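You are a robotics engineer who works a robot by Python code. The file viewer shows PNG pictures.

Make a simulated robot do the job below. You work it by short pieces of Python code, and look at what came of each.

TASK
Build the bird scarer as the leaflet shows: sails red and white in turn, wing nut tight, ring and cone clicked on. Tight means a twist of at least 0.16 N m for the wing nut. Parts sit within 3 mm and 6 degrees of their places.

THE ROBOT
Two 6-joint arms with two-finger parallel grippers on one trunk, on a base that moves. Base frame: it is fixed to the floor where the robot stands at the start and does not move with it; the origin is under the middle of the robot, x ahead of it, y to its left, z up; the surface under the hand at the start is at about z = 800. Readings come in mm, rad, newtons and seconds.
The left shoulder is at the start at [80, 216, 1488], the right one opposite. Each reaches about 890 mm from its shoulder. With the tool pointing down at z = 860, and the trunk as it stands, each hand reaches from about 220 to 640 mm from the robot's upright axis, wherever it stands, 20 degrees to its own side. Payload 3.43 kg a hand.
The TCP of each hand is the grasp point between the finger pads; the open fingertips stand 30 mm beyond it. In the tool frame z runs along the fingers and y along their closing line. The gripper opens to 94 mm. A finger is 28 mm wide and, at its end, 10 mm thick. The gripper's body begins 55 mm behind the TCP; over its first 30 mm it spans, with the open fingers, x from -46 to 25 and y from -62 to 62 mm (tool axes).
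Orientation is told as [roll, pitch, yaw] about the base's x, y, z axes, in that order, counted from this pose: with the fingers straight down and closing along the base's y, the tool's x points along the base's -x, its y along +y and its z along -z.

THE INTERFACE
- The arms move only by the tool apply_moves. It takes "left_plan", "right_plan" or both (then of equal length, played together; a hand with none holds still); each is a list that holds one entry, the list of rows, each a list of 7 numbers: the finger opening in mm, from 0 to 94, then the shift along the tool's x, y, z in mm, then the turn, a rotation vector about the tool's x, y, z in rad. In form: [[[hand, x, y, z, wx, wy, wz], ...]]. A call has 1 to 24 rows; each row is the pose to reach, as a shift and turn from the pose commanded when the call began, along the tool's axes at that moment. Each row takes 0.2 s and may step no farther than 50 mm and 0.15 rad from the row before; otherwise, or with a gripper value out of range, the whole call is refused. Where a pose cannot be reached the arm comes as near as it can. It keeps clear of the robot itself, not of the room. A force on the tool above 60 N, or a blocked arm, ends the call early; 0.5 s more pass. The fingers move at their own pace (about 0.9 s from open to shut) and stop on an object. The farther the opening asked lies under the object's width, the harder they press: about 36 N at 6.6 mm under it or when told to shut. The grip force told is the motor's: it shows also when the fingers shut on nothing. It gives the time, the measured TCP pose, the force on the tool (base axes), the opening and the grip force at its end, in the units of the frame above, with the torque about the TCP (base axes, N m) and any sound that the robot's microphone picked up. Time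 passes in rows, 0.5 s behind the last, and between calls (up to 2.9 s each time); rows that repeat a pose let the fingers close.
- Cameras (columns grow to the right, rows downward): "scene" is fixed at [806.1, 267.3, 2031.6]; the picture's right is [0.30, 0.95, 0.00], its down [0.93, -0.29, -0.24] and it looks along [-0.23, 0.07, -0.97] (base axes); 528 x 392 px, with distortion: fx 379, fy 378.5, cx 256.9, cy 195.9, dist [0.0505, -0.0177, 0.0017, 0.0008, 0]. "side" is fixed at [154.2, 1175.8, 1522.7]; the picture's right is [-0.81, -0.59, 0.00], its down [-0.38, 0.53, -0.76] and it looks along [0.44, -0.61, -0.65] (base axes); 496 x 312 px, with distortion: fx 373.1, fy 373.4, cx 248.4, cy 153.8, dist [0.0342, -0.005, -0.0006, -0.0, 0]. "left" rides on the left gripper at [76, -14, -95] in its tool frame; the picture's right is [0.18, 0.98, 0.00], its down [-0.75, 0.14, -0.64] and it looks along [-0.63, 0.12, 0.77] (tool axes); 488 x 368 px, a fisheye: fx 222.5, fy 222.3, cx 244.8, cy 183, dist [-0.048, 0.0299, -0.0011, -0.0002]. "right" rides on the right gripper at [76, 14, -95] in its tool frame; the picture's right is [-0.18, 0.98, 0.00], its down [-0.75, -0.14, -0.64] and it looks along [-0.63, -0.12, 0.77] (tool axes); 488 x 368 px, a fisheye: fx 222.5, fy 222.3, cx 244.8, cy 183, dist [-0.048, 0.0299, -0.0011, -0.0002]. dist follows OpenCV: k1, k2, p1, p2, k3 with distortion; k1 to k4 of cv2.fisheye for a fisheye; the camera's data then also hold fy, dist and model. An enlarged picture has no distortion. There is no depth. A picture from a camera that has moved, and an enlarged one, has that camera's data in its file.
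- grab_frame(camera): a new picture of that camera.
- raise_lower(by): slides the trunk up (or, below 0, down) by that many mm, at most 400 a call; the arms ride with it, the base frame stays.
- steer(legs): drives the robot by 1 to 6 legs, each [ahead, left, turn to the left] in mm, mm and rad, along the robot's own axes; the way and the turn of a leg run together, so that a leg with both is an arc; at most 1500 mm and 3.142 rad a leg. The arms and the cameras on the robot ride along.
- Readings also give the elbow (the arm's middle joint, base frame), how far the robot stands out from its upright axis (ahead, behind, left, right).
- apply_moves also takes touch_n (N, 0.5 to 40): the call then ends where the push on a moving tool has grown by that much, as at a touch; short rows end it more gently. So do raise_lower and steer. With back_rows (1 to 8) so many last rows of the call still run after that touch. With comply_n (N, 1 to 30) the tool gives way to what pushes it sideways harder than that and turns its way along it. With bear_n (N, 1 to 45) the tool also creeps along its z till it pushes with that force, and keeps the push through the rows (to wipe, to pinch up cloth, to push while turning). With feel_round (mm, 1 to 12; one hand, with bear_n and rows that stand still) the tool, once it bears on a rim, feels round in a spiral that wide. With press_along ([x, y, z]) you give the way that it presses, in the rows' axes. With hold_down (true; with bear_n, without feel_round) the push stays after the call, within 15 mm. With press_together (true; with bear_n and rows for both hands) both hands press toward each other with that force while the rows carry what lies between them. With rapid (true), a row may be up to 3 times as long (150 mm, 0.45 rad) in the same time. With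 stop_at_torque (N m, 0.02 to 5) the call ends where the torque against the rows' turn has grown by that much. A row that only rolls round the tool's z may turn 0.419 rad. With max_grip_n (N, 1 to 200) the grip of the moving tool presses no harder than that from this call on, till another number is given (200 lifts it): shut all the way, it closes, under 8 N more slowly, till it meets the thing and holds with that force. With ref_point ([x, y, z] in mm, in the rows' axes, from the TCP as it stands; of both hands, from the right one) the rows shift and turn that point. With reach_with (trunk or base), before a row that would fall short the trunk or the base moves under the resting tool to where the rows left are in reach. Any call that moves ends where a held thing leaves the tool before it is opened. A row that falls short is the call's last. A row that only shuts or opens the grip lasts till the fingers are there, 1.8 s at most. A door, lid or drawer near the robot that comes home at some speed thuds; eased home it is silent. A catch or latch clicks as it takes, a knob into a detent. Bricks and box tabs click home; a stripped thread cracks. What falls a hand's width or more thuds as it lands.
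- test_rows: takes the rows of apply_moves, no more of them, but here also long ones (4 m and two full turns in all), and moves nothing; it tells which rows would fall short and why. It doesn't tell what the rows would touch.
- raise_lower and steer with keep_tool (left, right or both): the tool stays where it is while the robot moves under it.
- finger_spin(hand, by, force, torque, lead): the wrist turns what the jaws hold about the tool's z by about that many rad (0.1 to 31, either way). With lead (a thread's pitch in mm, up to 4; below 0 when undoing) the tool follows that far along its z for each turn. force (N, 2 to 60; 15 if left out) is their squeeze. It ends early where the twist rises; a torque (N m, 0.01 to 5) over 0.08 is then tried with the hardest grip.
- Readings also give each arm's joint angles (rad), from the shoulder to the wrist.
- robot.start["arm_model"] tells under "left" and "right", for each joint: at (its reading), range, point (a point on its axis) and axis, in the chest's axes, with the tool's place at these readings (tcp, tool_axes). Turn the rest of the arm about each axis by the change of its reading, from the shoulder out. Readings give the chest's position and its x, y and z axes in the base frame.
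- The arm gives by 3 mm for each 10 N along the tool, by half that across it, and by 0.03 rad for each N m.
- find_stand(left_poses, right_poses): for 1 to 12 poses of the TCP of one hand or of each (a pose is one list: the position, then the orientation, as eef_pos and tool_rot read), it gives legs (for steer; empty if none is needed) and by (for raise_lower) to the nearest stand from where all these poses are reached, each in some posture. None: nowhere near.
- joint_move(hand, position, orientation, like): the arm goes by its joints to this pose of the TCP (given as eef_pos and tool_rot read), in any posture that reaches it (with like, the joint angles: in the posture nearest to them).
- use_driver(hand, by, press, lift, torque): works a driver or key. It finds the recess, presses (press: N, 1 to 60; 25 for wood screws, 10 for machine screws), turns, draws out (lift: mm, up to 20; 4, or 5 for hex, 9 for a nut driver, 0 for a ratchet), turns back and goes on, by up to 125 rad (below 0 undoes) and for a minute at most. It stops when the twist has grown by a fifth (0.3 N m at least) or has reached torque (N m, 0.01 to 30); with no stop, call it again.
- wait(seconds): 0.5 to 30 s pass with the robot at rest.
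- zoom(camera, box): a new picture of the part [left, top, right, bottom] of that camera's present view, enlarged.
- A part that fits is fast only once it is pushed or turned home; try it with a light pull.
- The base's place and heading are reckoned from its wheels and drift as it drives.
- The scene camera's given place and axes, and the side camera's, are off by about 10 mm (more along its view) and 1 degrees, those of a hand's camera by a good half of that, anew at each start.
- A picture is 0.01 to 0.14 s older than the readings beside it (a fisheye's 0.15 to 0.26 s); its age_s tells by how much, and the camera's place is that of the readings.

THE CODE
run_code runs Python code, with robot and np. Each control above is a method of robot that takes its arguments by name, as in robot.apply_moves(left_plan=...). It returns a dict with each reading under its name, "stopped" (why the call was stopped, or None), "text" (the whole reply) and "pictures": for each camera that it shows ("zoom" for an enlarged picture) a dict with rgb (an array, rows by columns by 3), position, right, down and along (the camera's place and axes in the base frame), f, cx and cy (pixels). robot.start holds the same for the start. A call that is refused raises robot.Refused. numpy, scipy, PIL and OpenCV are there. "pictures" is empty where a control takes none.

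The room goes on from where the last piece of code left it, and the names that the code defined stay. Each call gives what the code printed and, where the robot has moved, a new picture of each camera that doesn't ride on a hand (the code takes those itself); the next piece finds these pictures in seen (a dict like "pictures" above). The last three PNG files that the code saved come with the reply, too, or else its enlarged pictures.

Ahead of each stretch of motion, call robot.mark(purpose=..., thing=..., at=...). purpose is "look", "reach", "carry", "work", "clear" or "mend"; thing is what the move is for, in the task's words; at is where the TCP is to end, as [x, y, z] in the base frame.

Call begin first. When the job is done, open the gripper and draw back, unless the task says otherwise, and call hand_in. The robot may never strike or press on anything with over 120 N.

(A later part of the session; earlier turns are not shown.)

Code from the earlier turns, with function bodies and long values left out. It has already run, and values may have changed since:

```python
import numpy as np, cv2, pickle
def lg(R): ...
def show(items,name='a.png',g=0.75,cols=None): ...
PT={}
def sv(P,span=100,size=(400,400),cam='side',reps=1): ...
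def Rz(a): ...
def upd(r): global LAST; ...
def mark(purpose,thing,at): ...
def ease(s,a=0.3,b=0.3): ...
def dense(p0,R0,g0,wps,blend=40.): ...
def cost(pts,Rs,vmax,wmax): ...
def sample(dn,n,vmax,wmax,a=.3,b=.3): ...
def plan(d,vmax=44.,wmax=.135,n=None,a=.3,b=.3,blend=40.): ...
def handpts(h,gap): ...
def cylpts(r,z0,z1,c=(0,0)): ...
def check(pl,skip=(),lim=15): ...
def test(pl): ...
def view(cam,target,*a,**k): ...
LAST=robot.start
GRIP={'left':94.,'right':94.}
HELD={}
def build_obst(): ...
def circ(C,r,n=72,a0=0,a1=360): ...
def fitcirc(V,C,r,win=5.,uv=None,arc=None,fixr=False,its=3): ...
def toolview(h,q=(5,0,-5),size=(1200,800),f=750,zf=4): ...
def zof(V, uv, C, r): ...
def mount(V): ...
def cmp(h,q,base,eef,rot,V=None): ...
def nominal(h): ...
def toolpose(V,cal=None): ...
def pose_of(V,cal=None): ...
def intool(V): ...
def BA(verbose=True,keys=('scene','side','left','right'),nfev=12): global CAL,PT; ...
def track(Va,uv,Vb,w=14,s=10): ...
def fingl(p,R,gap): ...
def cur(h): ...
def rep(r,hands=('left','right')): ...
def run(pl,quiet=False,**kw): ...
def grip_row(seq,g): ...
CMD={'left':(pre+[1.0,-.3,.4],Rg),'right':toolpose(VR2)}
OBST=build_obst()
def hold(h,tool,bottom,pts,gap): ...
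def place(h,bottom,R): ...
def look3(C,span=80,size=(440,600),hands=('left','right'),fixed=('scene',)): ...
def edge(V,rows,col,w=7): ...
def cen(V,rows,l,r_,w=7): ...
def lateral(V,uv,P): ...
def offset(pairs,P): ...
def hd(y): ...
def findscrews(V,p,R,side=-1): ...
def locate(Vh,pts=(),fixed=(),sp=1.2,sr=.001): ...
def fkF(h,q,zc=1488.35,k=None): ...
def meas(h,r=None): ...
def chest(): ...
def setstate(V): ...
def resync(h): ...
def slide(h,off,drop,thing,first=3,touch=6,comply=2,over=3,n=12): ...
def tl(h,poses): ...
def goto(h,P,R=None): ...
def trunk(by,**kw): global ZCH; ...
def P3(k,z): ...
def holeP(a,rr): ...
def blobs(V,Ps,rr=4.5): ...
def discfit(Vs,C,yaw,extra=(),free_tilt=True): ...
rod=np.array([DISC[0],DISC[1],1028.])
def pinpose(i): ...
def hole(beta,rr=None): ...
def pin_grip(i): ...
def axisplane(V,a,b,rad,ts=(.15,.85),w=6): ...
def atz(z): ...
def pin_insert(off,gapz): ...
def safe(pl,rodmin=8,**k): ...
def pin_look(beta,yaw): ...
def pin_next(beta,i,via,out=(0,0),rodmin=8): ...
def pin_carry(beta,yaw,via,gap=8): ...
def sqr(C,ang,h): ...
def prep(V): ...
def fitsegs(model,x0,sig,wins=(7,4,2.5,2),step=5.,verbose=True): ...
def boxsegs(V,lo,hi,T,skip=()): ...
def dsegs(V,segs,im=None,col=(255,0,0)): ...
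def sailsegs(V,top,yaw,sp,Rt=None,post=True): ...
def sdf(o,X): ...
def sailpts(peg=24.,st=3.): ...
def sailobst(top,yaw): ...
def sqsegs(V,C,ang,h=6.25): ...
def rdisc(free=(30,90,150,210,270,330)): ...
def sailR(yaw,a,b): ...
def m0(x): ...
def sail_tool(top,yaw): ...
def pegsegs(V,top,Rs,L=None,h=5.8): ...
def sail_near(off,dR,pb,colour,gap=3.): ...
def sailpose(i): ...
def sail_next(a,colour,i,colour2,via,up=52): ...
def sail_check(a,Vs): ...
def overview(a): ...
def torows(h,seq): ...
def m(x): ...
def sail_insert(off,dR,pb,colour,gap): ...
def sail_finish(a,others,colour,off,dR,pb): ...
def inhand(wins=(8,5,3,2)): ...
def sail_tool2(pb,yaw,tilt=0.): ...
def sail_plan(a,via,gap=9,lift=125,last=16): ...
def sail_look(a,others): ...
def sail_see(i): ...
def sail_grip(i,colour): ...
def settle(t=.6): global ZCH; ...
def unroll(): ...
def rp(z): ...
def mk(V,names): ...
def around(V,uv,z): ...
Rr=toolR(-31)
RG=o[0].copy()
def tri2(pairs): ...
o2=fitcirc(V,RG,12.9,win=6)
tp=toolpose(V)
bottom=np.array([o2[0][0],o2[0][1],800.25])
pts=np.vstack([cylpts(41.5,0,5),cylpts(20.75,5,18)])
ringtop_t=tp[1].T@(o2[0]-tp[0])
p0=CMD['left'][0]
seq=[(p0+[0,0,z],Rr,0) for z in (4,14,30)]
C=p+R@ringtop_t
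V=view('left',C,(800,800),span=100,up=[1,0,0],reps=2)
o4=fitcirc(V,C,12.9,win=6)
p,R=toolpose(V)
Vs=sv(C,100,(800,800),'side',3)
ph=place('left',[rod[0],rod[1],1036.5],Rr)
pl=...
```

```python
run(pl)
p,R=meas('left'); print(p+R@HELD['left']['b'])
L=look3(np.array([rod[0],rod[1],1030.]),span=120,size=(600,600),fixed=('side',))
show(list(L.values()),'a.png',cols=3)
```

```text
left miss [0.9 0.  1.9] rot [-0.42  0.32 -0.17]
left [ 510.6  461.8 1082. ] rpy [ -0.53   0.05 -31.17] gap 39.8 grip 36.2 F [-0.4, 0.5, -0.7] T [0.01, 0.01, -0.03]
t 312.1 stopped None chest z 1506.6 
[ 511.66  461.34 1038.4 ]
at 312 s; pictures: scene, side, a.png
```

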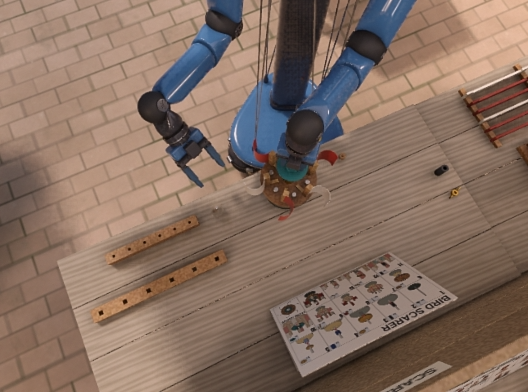

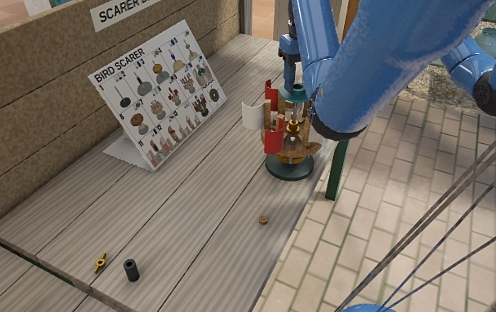

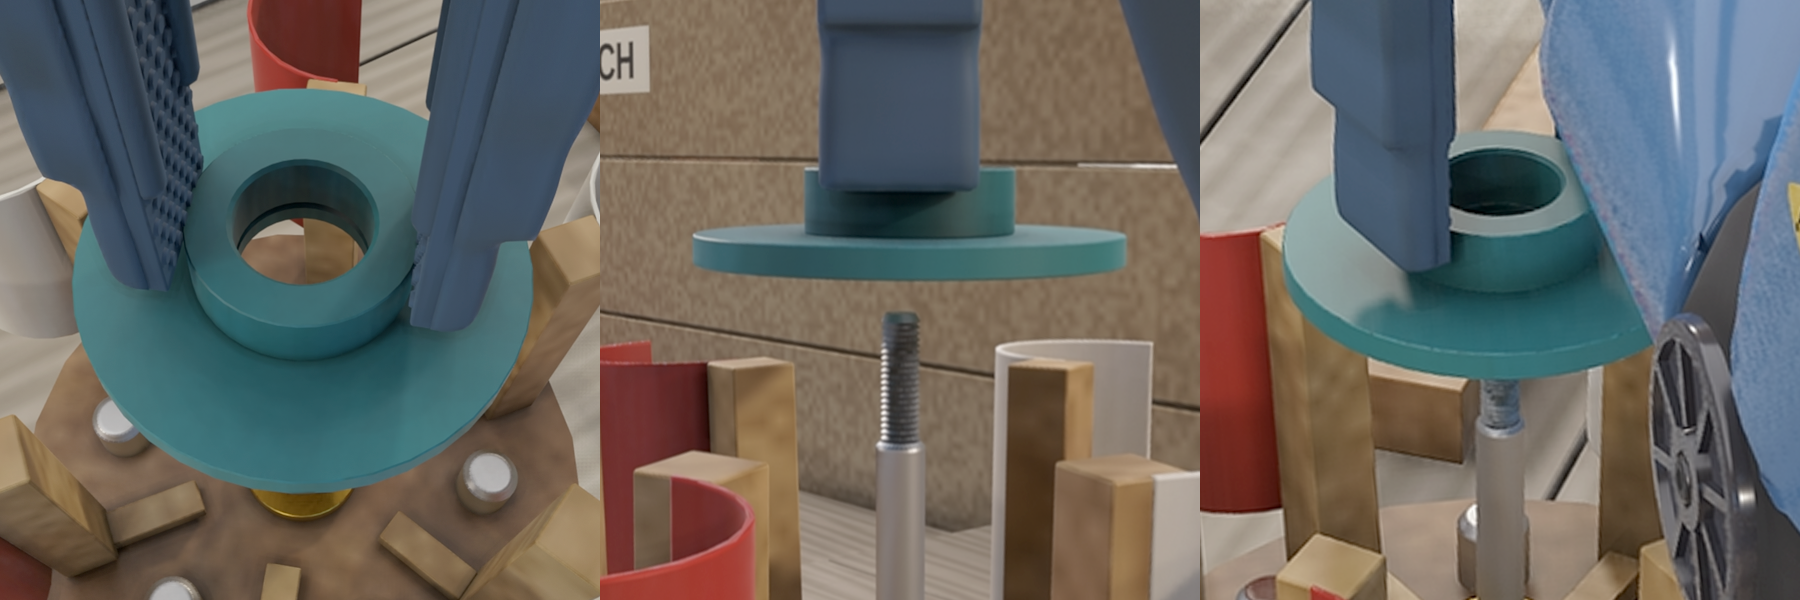

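```python
p0=CMD['left'][0]; p1=p0-1.3*np.array([.86,-.51,0])
seq=[(p1-[0,0,z],Rr,0) for z in (3,10,22,36,50,63,74,80,82)]
run({'left':seq},touch_n=5); settle(.5)
p,R=meas('left'); print(p+R@HELD['left']['b'])
L=look3(np.array([rod[0],rod[1],965.]),span=110,size=(660,660),fixed=('side',))
show(list(L.values()),'a.png',cols=3)
```

```text
left miss [-0.3 -1.6  1.3] rot [-0.37  0.34 -0.15]
left [508.2 460.9 999.4] rpy [ -0.49   0.11 -31.15] gap 39.8 grip 35.7 F [0.9, 0.6, -0.4] T [0.02, 0.0, -0.02]
t 316.0 stopped None chest z 1506.6 
[510.03 461.12 955.9 ]
at 316 s; pictures: scene, side, a.png
```

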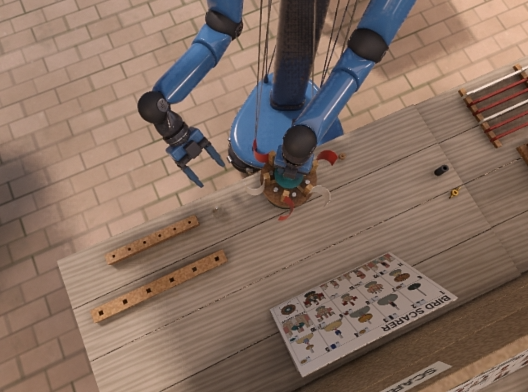

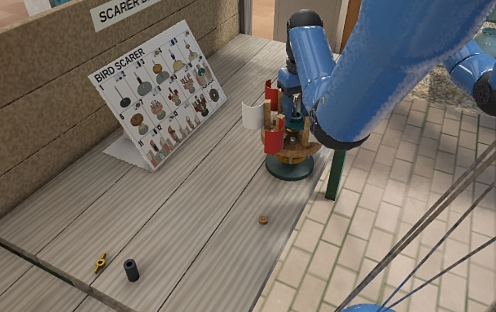

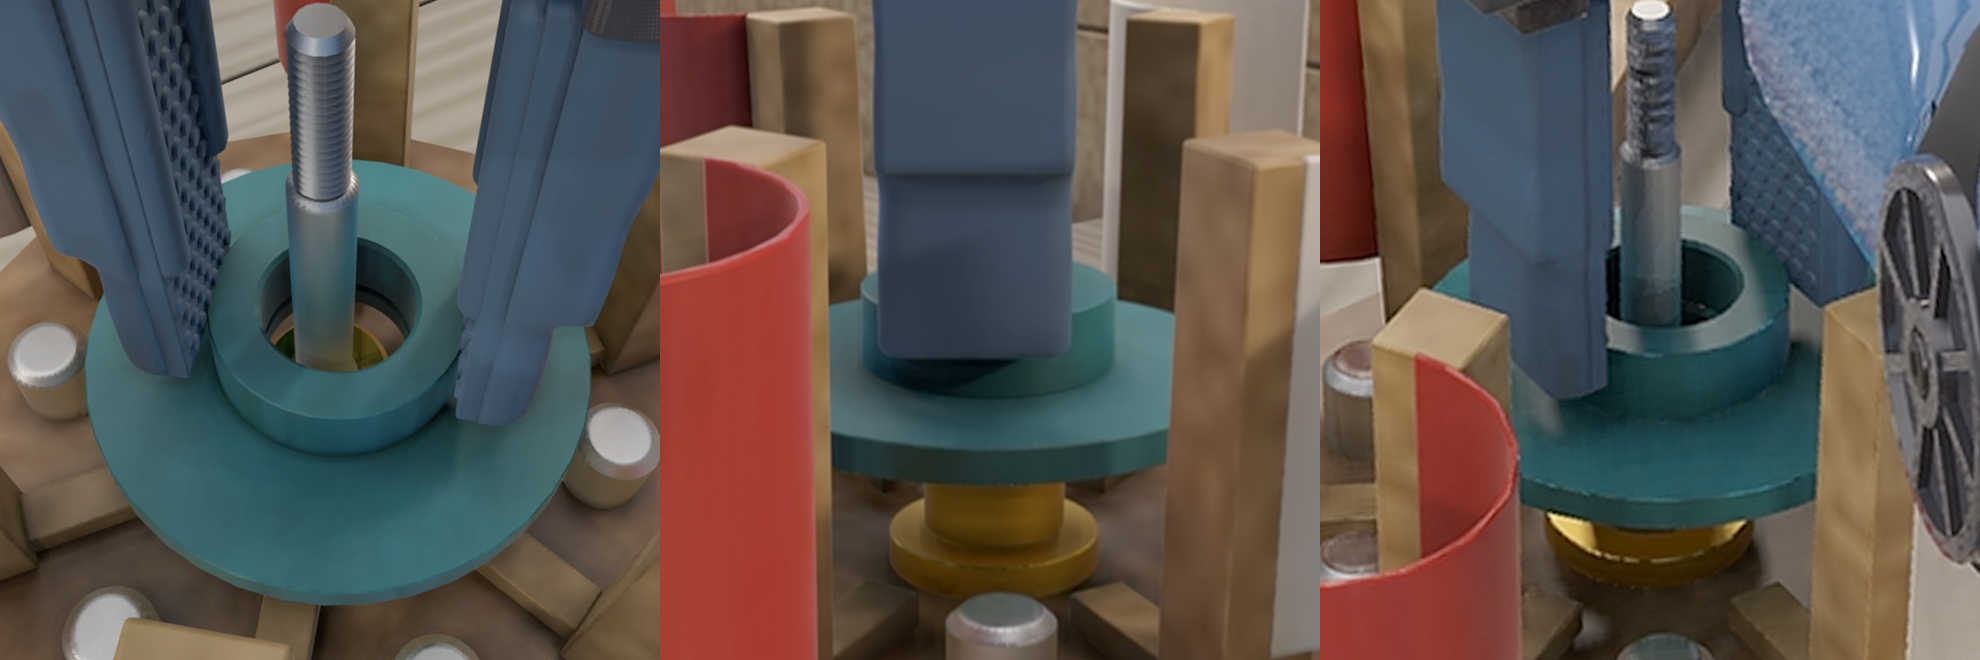

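```python
P=np.array([rod[0],rod[1],965.])
C=p+R@ringtop_t
oL=fitcirc(L['left'],C,12.9,win=6); print(oL)
oS=fitcirc(L['side'],C,12.9,win=10); print(oS)
urL,w=cen(L['left'],range(290,320),292,356); print(urL,w)
uR1,w1=cen(L['right'],range(305,340),202,455); uR2,w2=cen(L['right'],range(490,510),265,404); print(uR1,w1,uR2,w2)
uS,w=cen(L['side'],range(200,230),301,361); print(uS,w)
off=offset([(L['left'],oL[2],urL),(L['right'],uR1,uR2),(L['side'],oS[2],uS)],P); print(off)
print(lateral(L['left'],urL,P),lateral(L['right'],uR2,P),lateral(L['side'],uS,P))
```

```text
(array([510.37, 460.47, 974.  ]), np.float64(13.161754213513053), array([337.66, 299.55]), 0.38817917567062693, 0.8916666666666667)
(array([509.34, 459.74, 974.  ]), np.float64(13.253247049799793), array([343.43, 281.76]), 0.3913298915787527, 0.9416666666666667)
[323.  304.5] 64.16959408857554
[328.3 322. ] 251.8525645980356 [335.67 499.5 ] 137.92686935785542
[330.52 214.5 ] 60.36278749315511
lateral [ 2.34 -1.26  2.14]
[-2.05 -1.4 ]
(array([-0.35, -0.94]), np.float64(-1.0402718206301524)) (array([ 0.86, -0.52]), np.float64(1.0552018807234969)) (array([-0.89, -0.45]), np.float64(0.1678882948773287))
at 316 s; pictures: none, as the robot has not moved
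```

```python
p0=CMD['left'][0]; p1=p0-[off[0],off[1],0]
run({'left':[(p1-[0,0,1.5],Rr,0),(p1-[0,0,3.6],Rr,0)]},touch_n=4); settle(.5)
p,R=meas('left'); print(p+R@HELD['left']['b'])
L=look3(np.array([rod[0],rod[1],962.]),span=110,size=(660,660),fixed=('side',))
C=p+R@ringtop_t
oL=fitcirc(L['left'],C,13.1,win=6); print(oL)
oS=fitcirc(L['side'],C,13.2,win=10); print(oS)
urL,w=cen(L['left'],range(290,320),292,356); print(urL,w)
uR1,w1=cen(L['right'],range(305,340),209,462,w=10); uR2,w2=cen(L['right'],range(485,500),265,404); print(uR1,w1,uR2,w2)
uS,w=cen(L['side'],range(190,220),301,361); print(uS,w)
off=offset([(L['left'],oL[2],urL),(L['right'],uR1,uR2),(L['side'],oS[2],uS)],P); print(off)
show(list(L.values()),'a.png',cols=3)
```

```text
left miss [-0.7 -2.6  3. ] rot [-0.37  0.34 -0.14]
left [509.9 461.2 997.5] rpy [ -0.49   0.1  -31.14] gap 39.8 grip 36.4 F [0.6, 0.3, -0.7] T [0.03, 0.02, 0.01]
t 317.3 stopped None chest z 1506.6 
[510.95 460.78 953.86]
(array([511.28, 460.14, 971.97]), np.float64(13.202027475827249), array([337.57, 291.52]), 0.3899966950259927, 0.875)
(array([510.87, 460.07, 971.97]), np.float64(13.26670304508289), array([334.29, 275.65]), 0.402723561991738, 0.9833333333333333)
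[328.19 304.5 ] 64.54513195755322
[335.22 322.  ] 250.38396968420508 [333.9 492. ] 139.10985644201492
[330.46 204.5 ] 59.987198844523164
lateral [1.47 0.2  0.64]
[-0.34 -1.24]
at 318 s; pictures: scene, side, a.png
```

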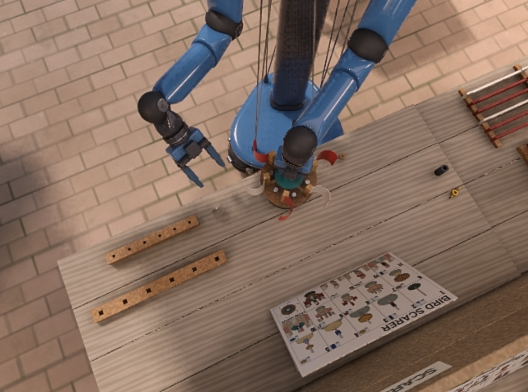

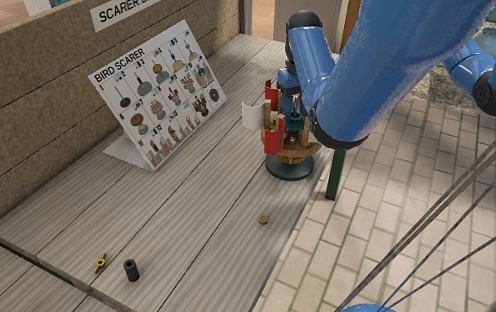

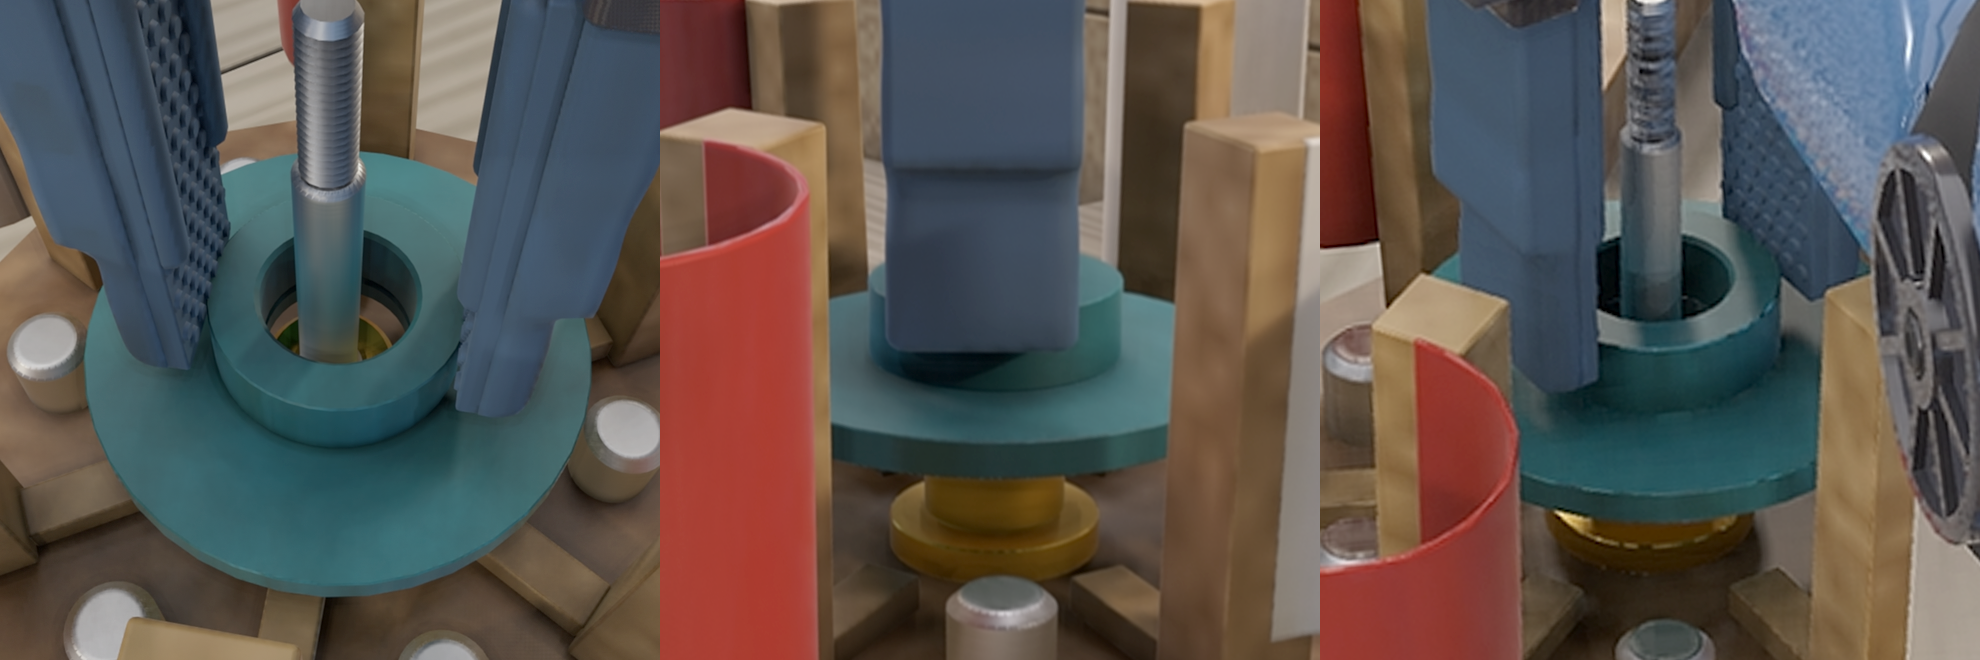

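```python
d=slide('left',np.array([-.2,-.8]),23.5,'ring',first=3,touch=5,comply=2,over=2,n=12)
print(LAST['text'])
p,R=meas('left'); print(p+R@HELD['left']['b'])
L=look3(np.array([rod[0],rod[1],945.]),span=110,size=(660,660),fixed=('side',))
show(list(L.values()),'a.png',cols=3)
```

```text
left miss [-0.2 -2.1  6.5] rot [-0.3   0.26 -0.1 ]
left resynced
left [510.5 462.6 975.6] rpy [ -0.39   0.07 -31.1 ] gap 39.8 grip 36.5 F [-0.7, 0.4, -2.8] T [0.06, 0.0, 0.0]
t 321.0 stopped stopped in row 13 (left hand): the force on the tool changed by as much as was asked; the commanded pose now lies on the row's line, as far along as the tool got chest z 1506.9 {'heard': 'snap'}
went down 21.9 of 23.5
time_s: 321.0
left_eef_pos: [513.9, 482.9, 976.1]
left_tool_rot: [-0.006, 0.002, -0.537]
left_wrist_force: [-0.7, 0.4, -2.8]
left_ft_torque: [0.06, 0.0, 0.0]
left_finger_gap: 39.8
left_gripper_force: 36.5
left_joint angles: [-0.576, 0.393, 0.0, 1.278, 0.007, -1.67, 0.323]
left_elbow: [305.7, 723.6, 1187.7]
right_eef_pos: [463.5, 252.0, 1053.0]
right_tool_rot: [-0.007, -0.791, 0.542]
right_wrist_force: [0.2, -0.4, -0.5]
right_ft_torque: [-0.02, 0.01, -0.01]
right_finger_gap: 69.9
right_gripper_force: 0.1
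right_joint angles: [0.503, 0.059, 0.0, 1.789, 0.759, -1.593, -1.206]
right_elbow: [115.1, 398.6, 1148.3]
left joints allow a turn about the tool's z of: [3.316, -2.618]
trunk travel left (down, up): [-839.0, 1.0]
robot x, y, heading: [60.4, 670.7, -0.286]
stands out: [563.0, 394.0, 381.0, 460.0]
chest position: [56.0, 672.4, 1506.9]
chest axes: [[0.9602, -0.2794, -0.0008], [0.2794, 0.9602, 0.0001], [0.0007, -0.0003, 1.0]]
heard: snap
stopped in row 13 (left hand): the force on the tool changed by as much as was asked; the commanded pose now lies on the row's line, as far along as the tool got
[511.7  462.17 931.93]
at 321 s; pictures: scene, side, a.png
```

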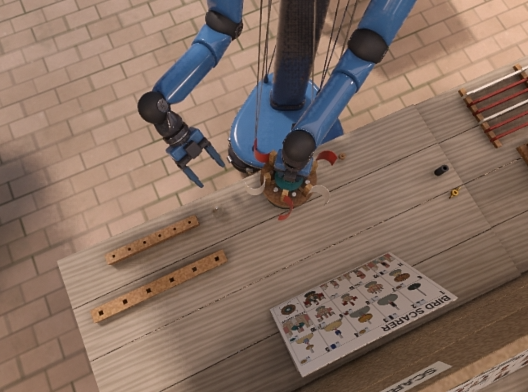

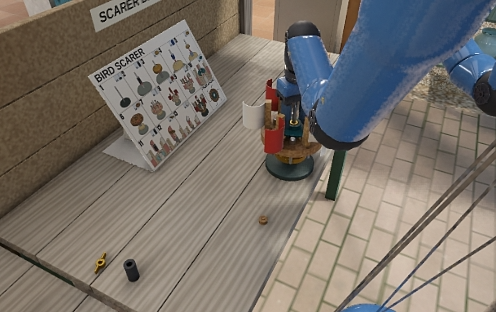

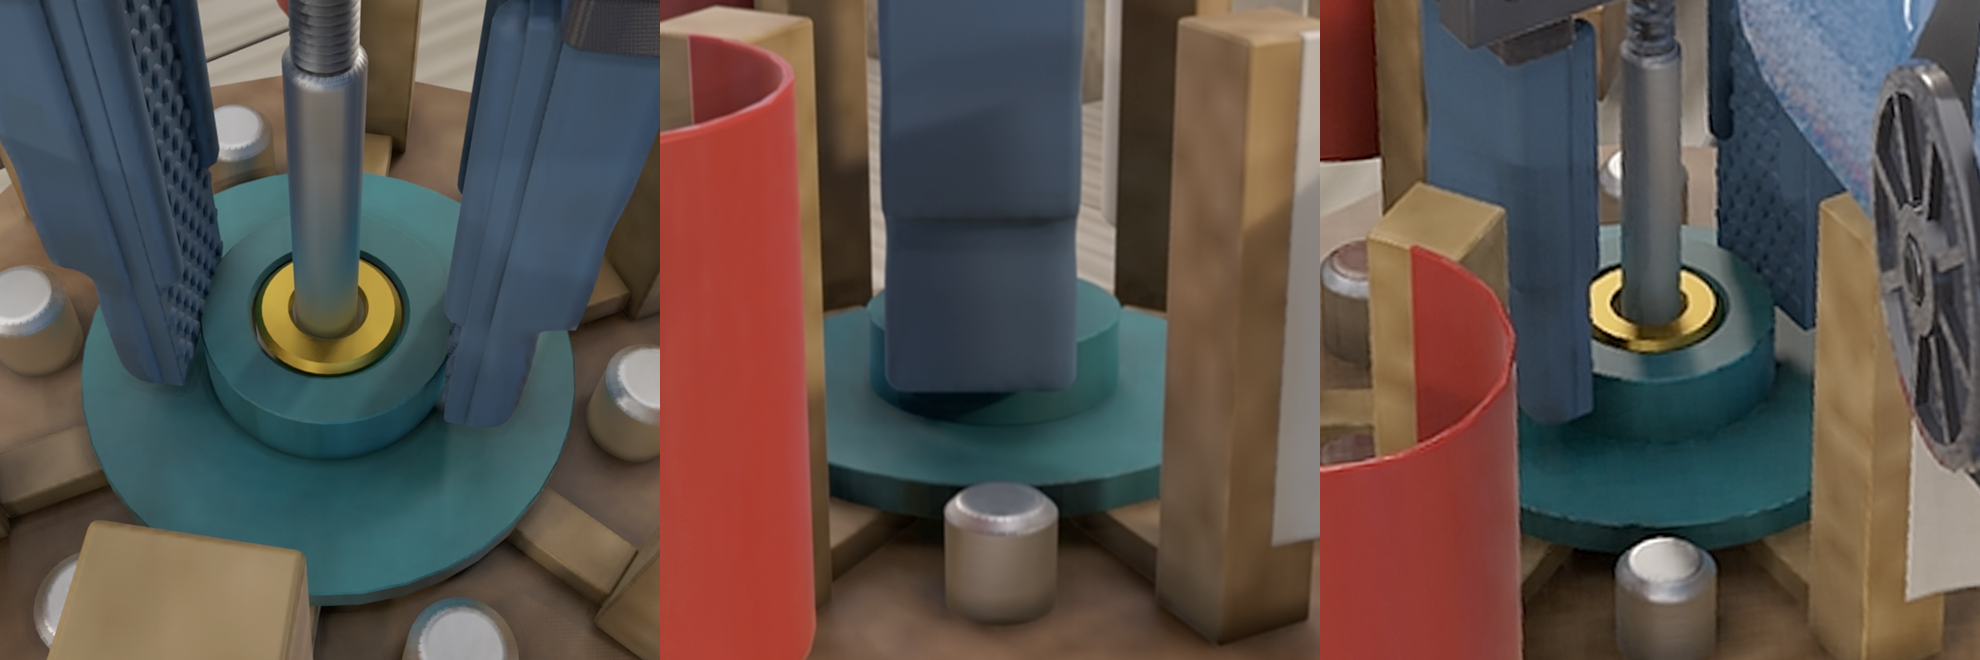

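```python
p0,R0=CMD['left']; print(p0,meas('left')[0],np.degrees(lg(R0@Rr.T)))
mark('work','ring',p0-[0,0,1.5])
r=run({'left':[(p0-[0,0,z],R0,0) for z in (2,4,5.5,6.5)]},touch_n=15)
print(r['text'].split('\n')[-2:]); print(meas('left')[0])
L=look3(np.array([rod[0],rod[1],945.]),span=110,size=(660,660),fixed=('side',))
show(list(L.values()),'a.png',cols=3)
```

```text
[510.55 462.58 975.56] [510.55 462.58 975.56] [0. 0. 0.]
left miss [ 1.  -1.2  4.8] rot [-0.3   0.26 -0.21]
left [511.6 461.4 973.9] rpy [ -0.39   0.07 -31.21] gap 39.8 grip 36.1 F [-0.9, 3.1, 14.4] T [0.11, 0.03, -0.02]
t 322.0 stopped None chest z 1508.0 
['chest position: [55.0, 673.1, 1508.0]', 'chest axes: [[0.9602, -0.2793, 0.0014], [0.2793, 0.9602, -0.0004], [-0.0012, 0.0007, 1.0]]']
[511.55 461.4  973.87]
at 322 s; pictures: scene, side, a.png
```

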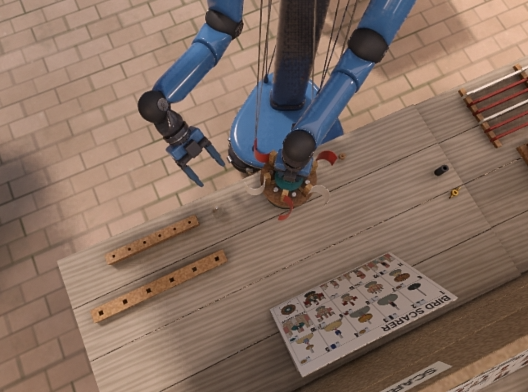

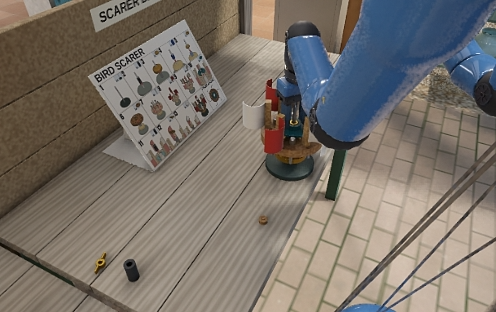

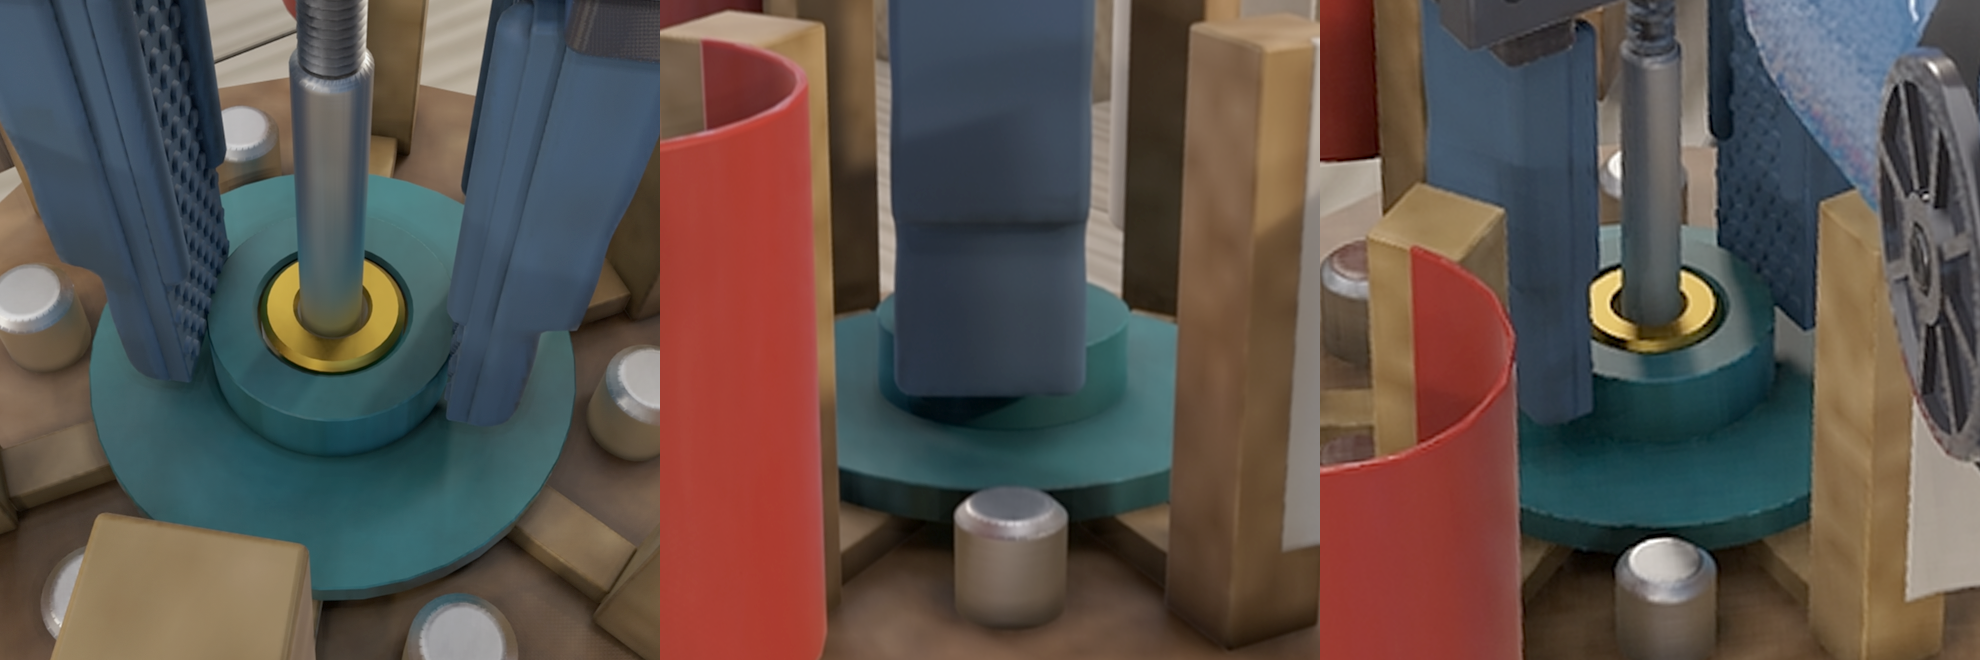

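```python
p1=CMD['left'][0]
r=run({'left':[(p1+[0,0,z],R0,0) for z in (3,6,7.5,8.2)]})
L2=look3(np.array([rod[0],rod[1],945.]),span=110,size=(660,660),fixed=('side',))
show(list(L2.values()),'a.png',cols=3)
```

```text
left miss [-0.8 -0.6 -1.7] rot [-0.3   0.26 -0.21]
left [509.8 461.9 975.6] rpy [ -0.39   0.07 -31.21] gap 39.8 grip 35.3 F [-0.1, 0.8, -6.0] T [0.06, -0.07, -0.03]
t 323.0 stopped None chest z 1507.1
at 323 s; pictures: scene, side, a.png
```

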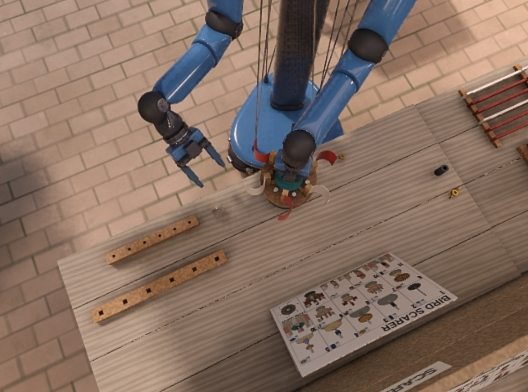

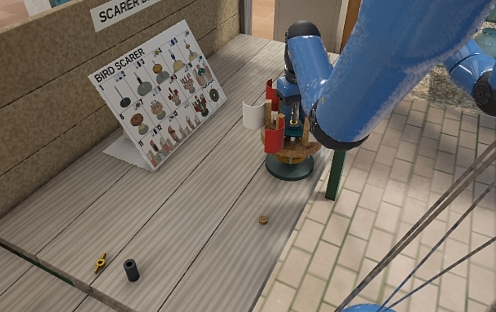

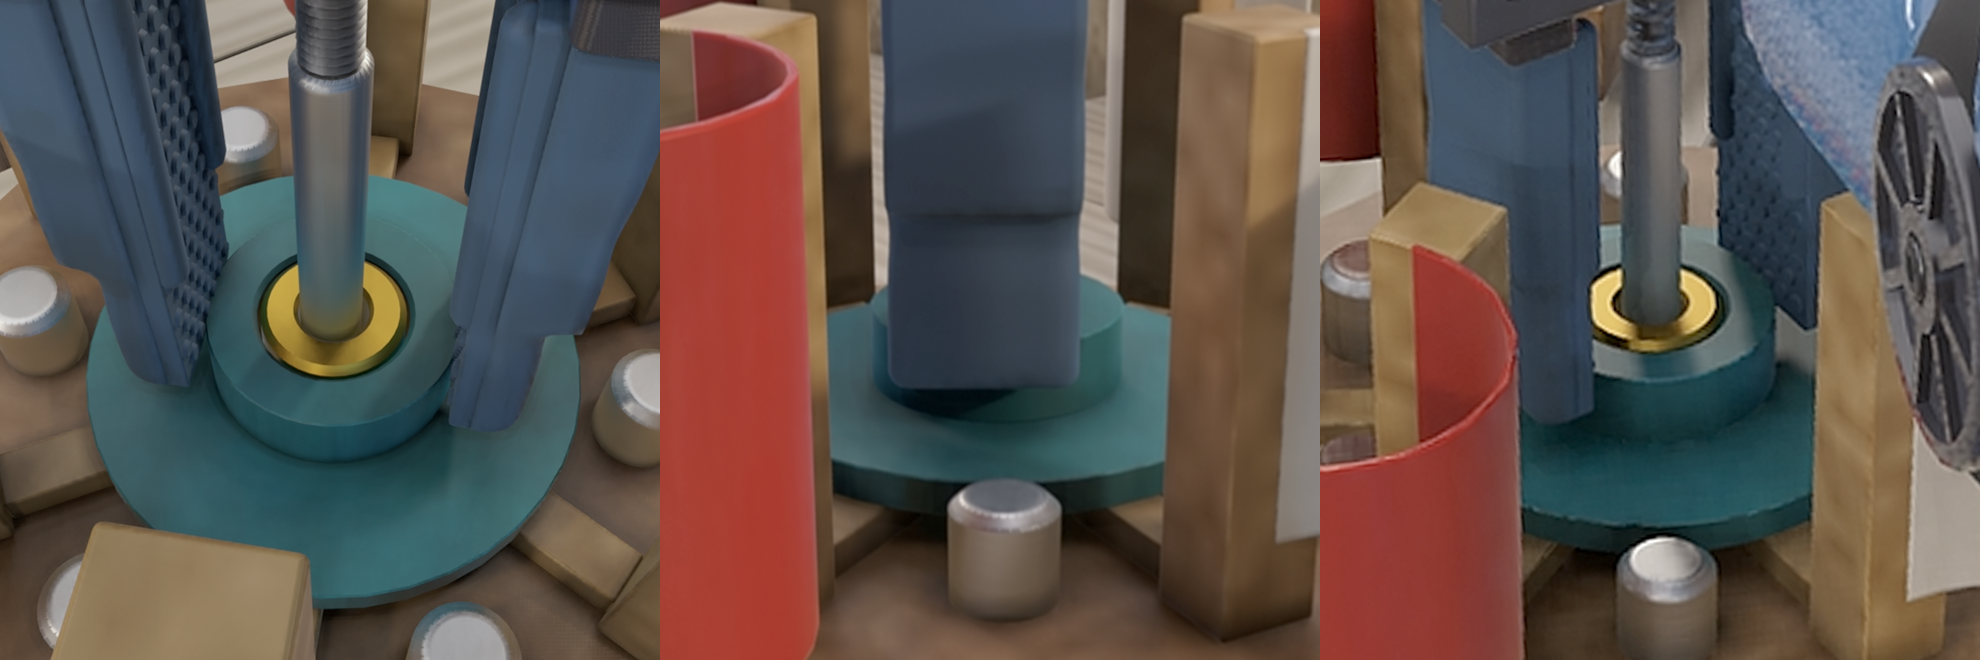

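```python
p1=CMD['left'][0]-[0,0,2.0]
mark('clear','ring',[511,462,1064])
run({'left':[(p1,R0,0),(p1,R0,50),(p1,R0,50)]},quiet=True)
print(LAST['left_finger_gap'],LAST['left_wrist_force'])
HELD.pop('left',None); GRIP['left']=50
OBST['ring']=('cyl',rod.copy(),41.5,930,935.5); OBST['ring2']=('cyl',rod.copy(),20.75,935,948.7)
SP=PT['spA'].copy(); pg=np.array([SP[0],SP[1],842.])
pl=plan({'left':[(np.array([p1[0],p1[1],1066.]),Rr,50,14),(np.array([575,580,1062.]),Rr,48),(np.array([595,800,1000.]),Rr,46),(pg+[0,-4,80],Rr,44),(pg+[0,0,47],Rr,44)]})
print(np.round([s[0] for s in pl['left']]))
b=check(pl,lim=25); test(pl)
```

```text
50.1 [0.9, -0.4, -0.1]
[[ 511.  463.  980.]
 [ 511.  463.  991.]
 [ 511.  463. 1008.]
 [ 511.  463. 1031.]
 [ 511.  464. 1060.]
 [ 528.  494. 1065.]
 [ 548.  530. 1064.]
 [ 566.  567. 1061.]
 [ 577.  607. 1054.]
 [ 581.  646. 1043.]
 [ 585.  686. 1032.]
 [ 588.  726. 1021.]
 [ 592.  766. 1010.]
 [ 594.  805.  996.]
 [ 595.  843.  980.]
 [ 595.  880.  962.]
 [ 595.  912.  947.]
 [ 595.  939.  934.]
 [ 595.  957.  919.]
 [ 595.  966.  904.]
 [ 595.  968.  893.]
 [ 595.  969.  889.]]
left rows 22 ik err 0.0 margin 0.04 maxdq 0.10 q [ 0.6   0.21  1.27 -0.   -1.48 -0.85] | near: fing-rod 4.5@5, fing-disc 21.4@0, fing-boss 12.6@0, fing-p@60 13.0@0, fing-p@240 15.0@0, fing-s@90 15.2@0, fing-s@210 15.0@0, fing-s@30 15.2@0, fing-s@270 14.5@0, fing-ring 10.9@0, fing-ring2 3.7@0, body-rod 3.2@0, body-s@90 22.2@0, body-s@210 22.2@0, body-s@30 22.2@0, body-s@270 21.7@0, fing-spA 12.4@21
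every row is in reach
at 324 s; pictures: scene, side
```

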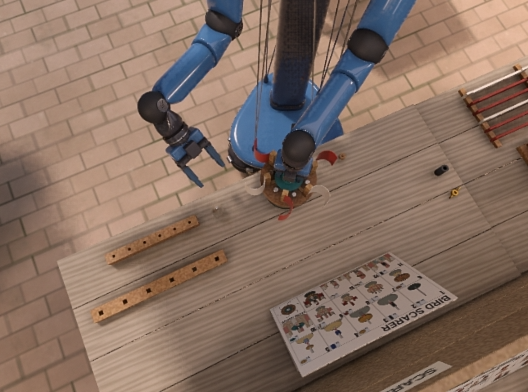

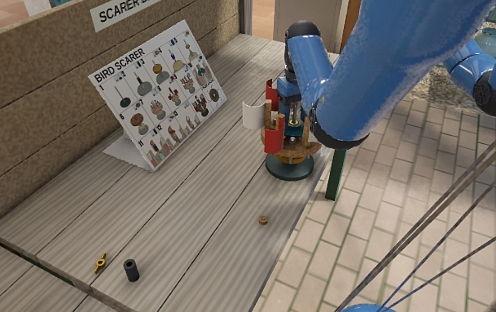

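```python
pl=plan({'left':[(np.array([p1[0],p1[1],1078.]),Rr,50,20),(np.array([575,530,1072.]),Rr,48),(np.array([595,790,1005.]),Rr,46),(pg+[0,-4,80],Rr,44),(pg+[0,0,47],Rr,44)]},vmax=46)
print(np.round([s[0] for s in pl['left']])[:9],len(pl['left']))
b=check(pl,lim=14); test(pl)
assert b[('fing','rod')][0]>10 if ('fing','rod') in b else True
mark('reach','second black spacer',pg)
run(pl); settle(.5)
V=view('left',SP-[0,0,15],(800,800),span=100,up=[0,0,1],reps=2)
o=fitcirc(V,SP,11.6,win=10); print(o)
Vs=sv(SP-[0,0,15],100,(800,800),'side',3)
show([V,Vs],'a.png')
```

```text
[[ 511.  463.  980.]
 [ 511.  463.  992.]
 [ 511.  463. 1012.]
 [ 511.  463. 1038.]
 [ 513.  465. 1071.]
 [ 539.  493. 1075.]
 [ 567.  528. 1071.]
 [ 578.  570. 1062.]
 [ 581.  613. 1051.]] 21
left rows 21 ik err 0.0 margin 0.04 maxdq 0.10 q [ 0.6   0.21  1.27 -0.   -1.48 -0.85] | near: fing-boss 12.6@0, fing-p@60 13.1@0, fing-ring 11.0@0, fing-ring2 3.7@0, body-rod 3.3@0, fing-spA 12.4@20
every row is in reach
left miss [ 0.7 -1.3 -3.9] rot [-0.23  0.34 -0.22]
left [595.9 967.5 885.1] rpy [ -0.37   0.17 -31.22] gap 44.7 grip 0.1 F [0.5, 0.5, 0.3] T [0.01, 0.02, 0.02]
t 328.8 stopped None chest z 1507.0 
(array([595.72, 969.28, 848.99]), np.float64(11.958590012767079), array([394.24, 335.07]), 0.20813060539552009, 0.8666666666666667)
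at 329 s; pictures: scene, side, a.png
```

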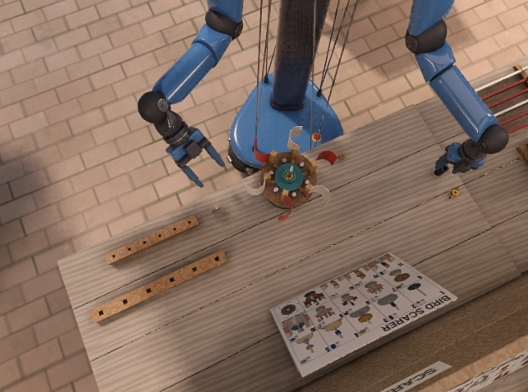

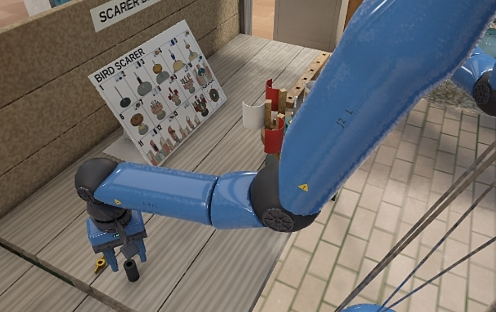

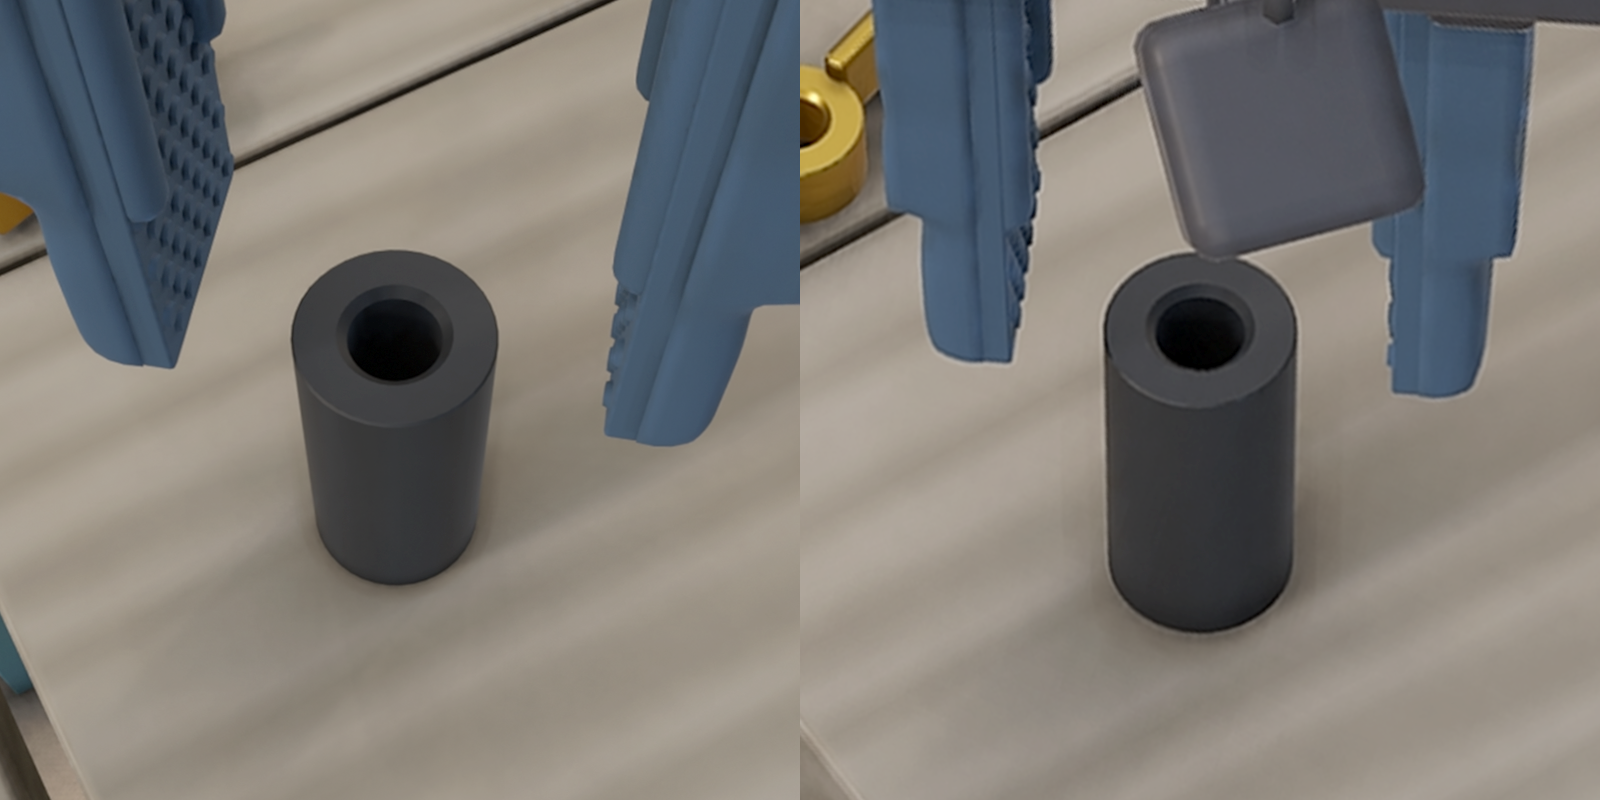

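```python
NV=[view('left',PT['nut'],(700,700),span=70,up=[0,0,1],reps=2)]
SP=o[0].copy(); pg=np.array([SP[0],SP[1],842.])-0.6*Rr[:,1]
CMD['left']=(CMD['left'][0]-[0,0,3.3],CMD['left'][1])
p0=CMD['left'][0]; p1=goto('left',pg)
seq=[(p0+(p1-p0)*[a,a,b],Rr,g) for a,b,g in((.6,.15,42),(1,.45,38),(1,.78,35),(1,.95,33),(1,1,32))]
OBST.pop('spA',None)
run({'left':seq},touch_n=6)
V=view('left',SP-[0,0,15],(800,800),span=100,up=[0,0,1],reps=2)
o=fitcirc(V,SP,11.9,win=8); p,R=toolpose(V); print(o,R.T@(o[0]-p))
NV.append(view('left',PT['nut'],(700,700),span=70,up=[0,0,1],reps=2))
show([V]+NV[1:],'a.png')
```

```text
left miss [ 0.7 -2.3  0.1] rot [-0.27  0.45 -0.26]
left [595.2 967.7 842.2] rpy [ -0.46   0.25 -31.26] gap 31.8 grip 0.0 F [-1.0, 0.1, 0.5] T [0.0, 0.03, 0.01]
t 331.6 stopped None chest z 1507.0 
(array([595.89, 968.29, 848.99]), np.float64(11.920820076710449), array([407.02, 315.01]), 0.27520799756074127, 0.8916666666666667) [-0.3   0.84 -6.81]
at 332 s; pictures: scene, side, a.png
```

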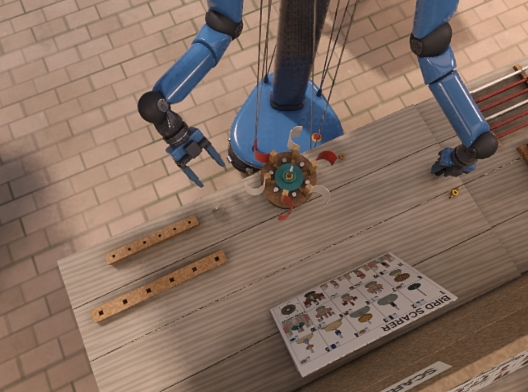

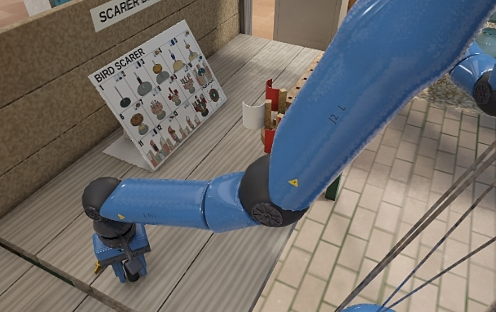

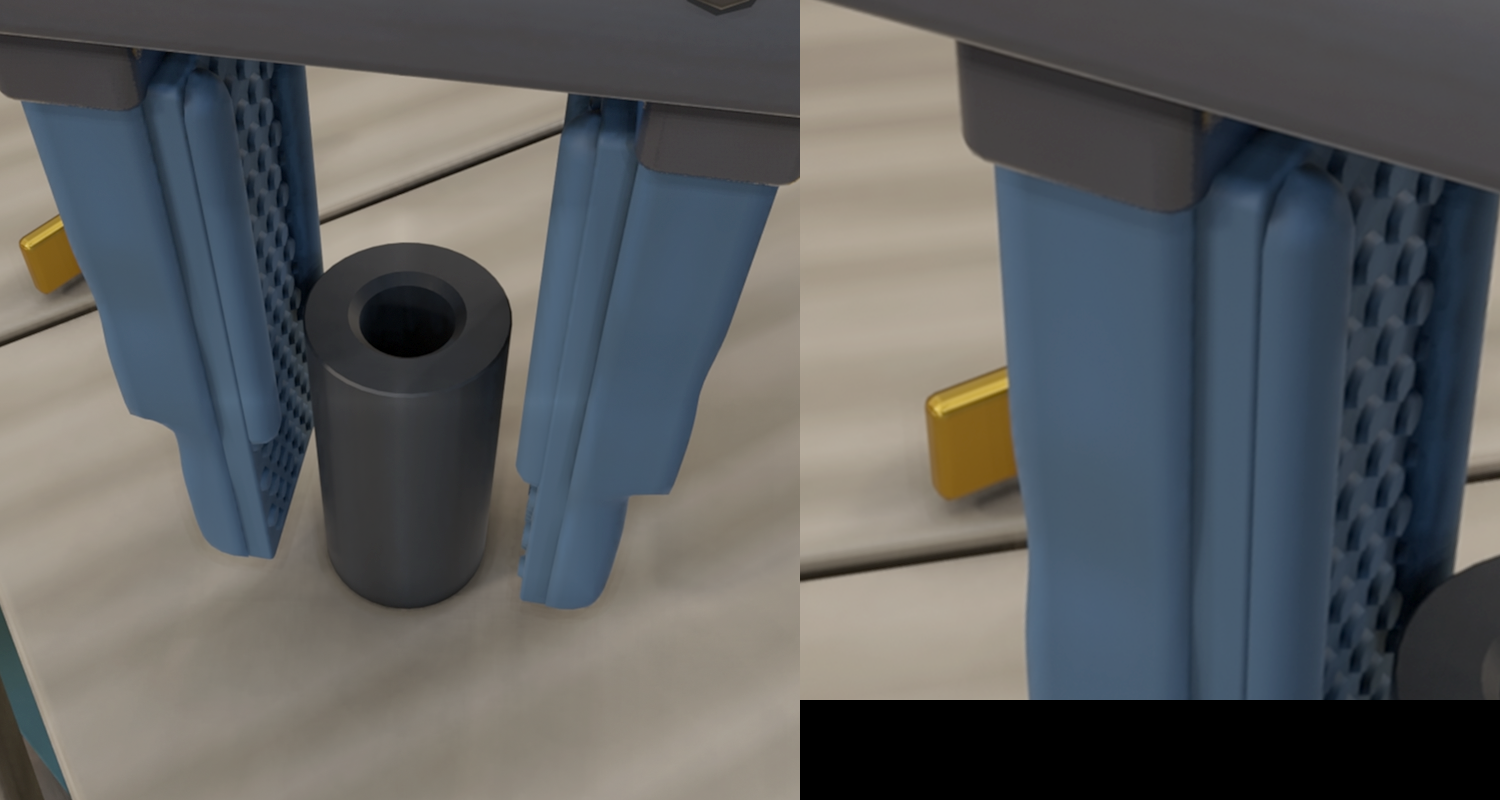

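```python
p0=CMD['left'][0]
run({'left':[(p0,Rr,0)]},max_grip_n=25)
V=view('left',SP-[0,0,15],(800,800),span=100,up=[0,0,1],reps=2)
o=fitcirc(V,SP,11.9,win=8); tp=toolpose(V); p,R=tp; sptop_t=R.T@(o[0]-p); print(o,sptop_t)
hold('left',tp,np.array([o[0][0],o[0][1],800.25]),cylpts(11.9,0,49),LAST['left_finger_gap']); print(HELD['left']['b'])
ph=place('left',[rod[0],rod[1]+.3,1035.5],Rr); print(ph)
pl=plan({'left':[(p0+[0,0,45],Rr,0,20),(np.array([610,800,1010.]),Rr,0),(np.array([610,650,1066.]),Rr,0),(np.array([580,545,1078.]),Rr,0),(ph,Rr,0)]},vmax=44)
print(np.round([s[0] for s in pl['left']]))
b=check(pl,lim=25); test(pl)
show([V],'a.png')
```

```text
left miss [-0.3 -1.1  0. ] rot [-0.25  0.21 -0.19]
left [594.1 968.9 842.1] rpy [ -0.32   0.05 -31.19] gap 23.2 grip 21.0 F [-0.5, 0.0, 0.1] T [0.02, -0.02, 0.0]
t 333.0 stopped None chest z 1507.0 {'left_mean force': [0.07, 0.11, 0.12], 'right_mean force': [-0.18, 0.21, 0.06]}
(array([594.54, 968.91, 848.99]), np.float64(11.629007126246453), array([406.28, 323.39]), 0.37131642481864274, 0.95) [-0.4   0.19 -6.85]
[-0.45  0.46 41.89]
[ 510.35  461.76 1077.39]
[[ 594.  970.  847.]
 [ 594.  970.  858.]
 [ 594.  969.  876.]
 [ 596.  957.  896.]
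 [ 598.  932.  915.]
 [ 601.  901.  937.]
 [ 604.  868.  961.]
 [ 607.  834.  985.]
 [ 609.  799. 1007.]
 [ 610.  761. 1024.]
 [ 610.  722. 1039.]
 [ 610.  683. 1054.]
 [ 606.  644. 1065.]
 [ 597.  604. 1071.]
 [ 584.  564. 1076.]
 [ 567.  531. 1078.]
 [ 548.  506. 1078.]
 [ 532.  488. 1078.]
 [ 521.  474. 1077.]
 [ 513.  465. 1077.]
 [ 510.  462. 1077.]]
left rows 21 ik err 0.0 margin 0.02 maxdq 0.10 q [-0.58  0.43  1.53  0.   -1.97  0.33] | near: fing-table 13.0@0, held-table 1.0@0, fing-rod 19.3@19, held-rod 7.3@19
every row is in reach
at 333 s; pictures: scene, side, a.png
```

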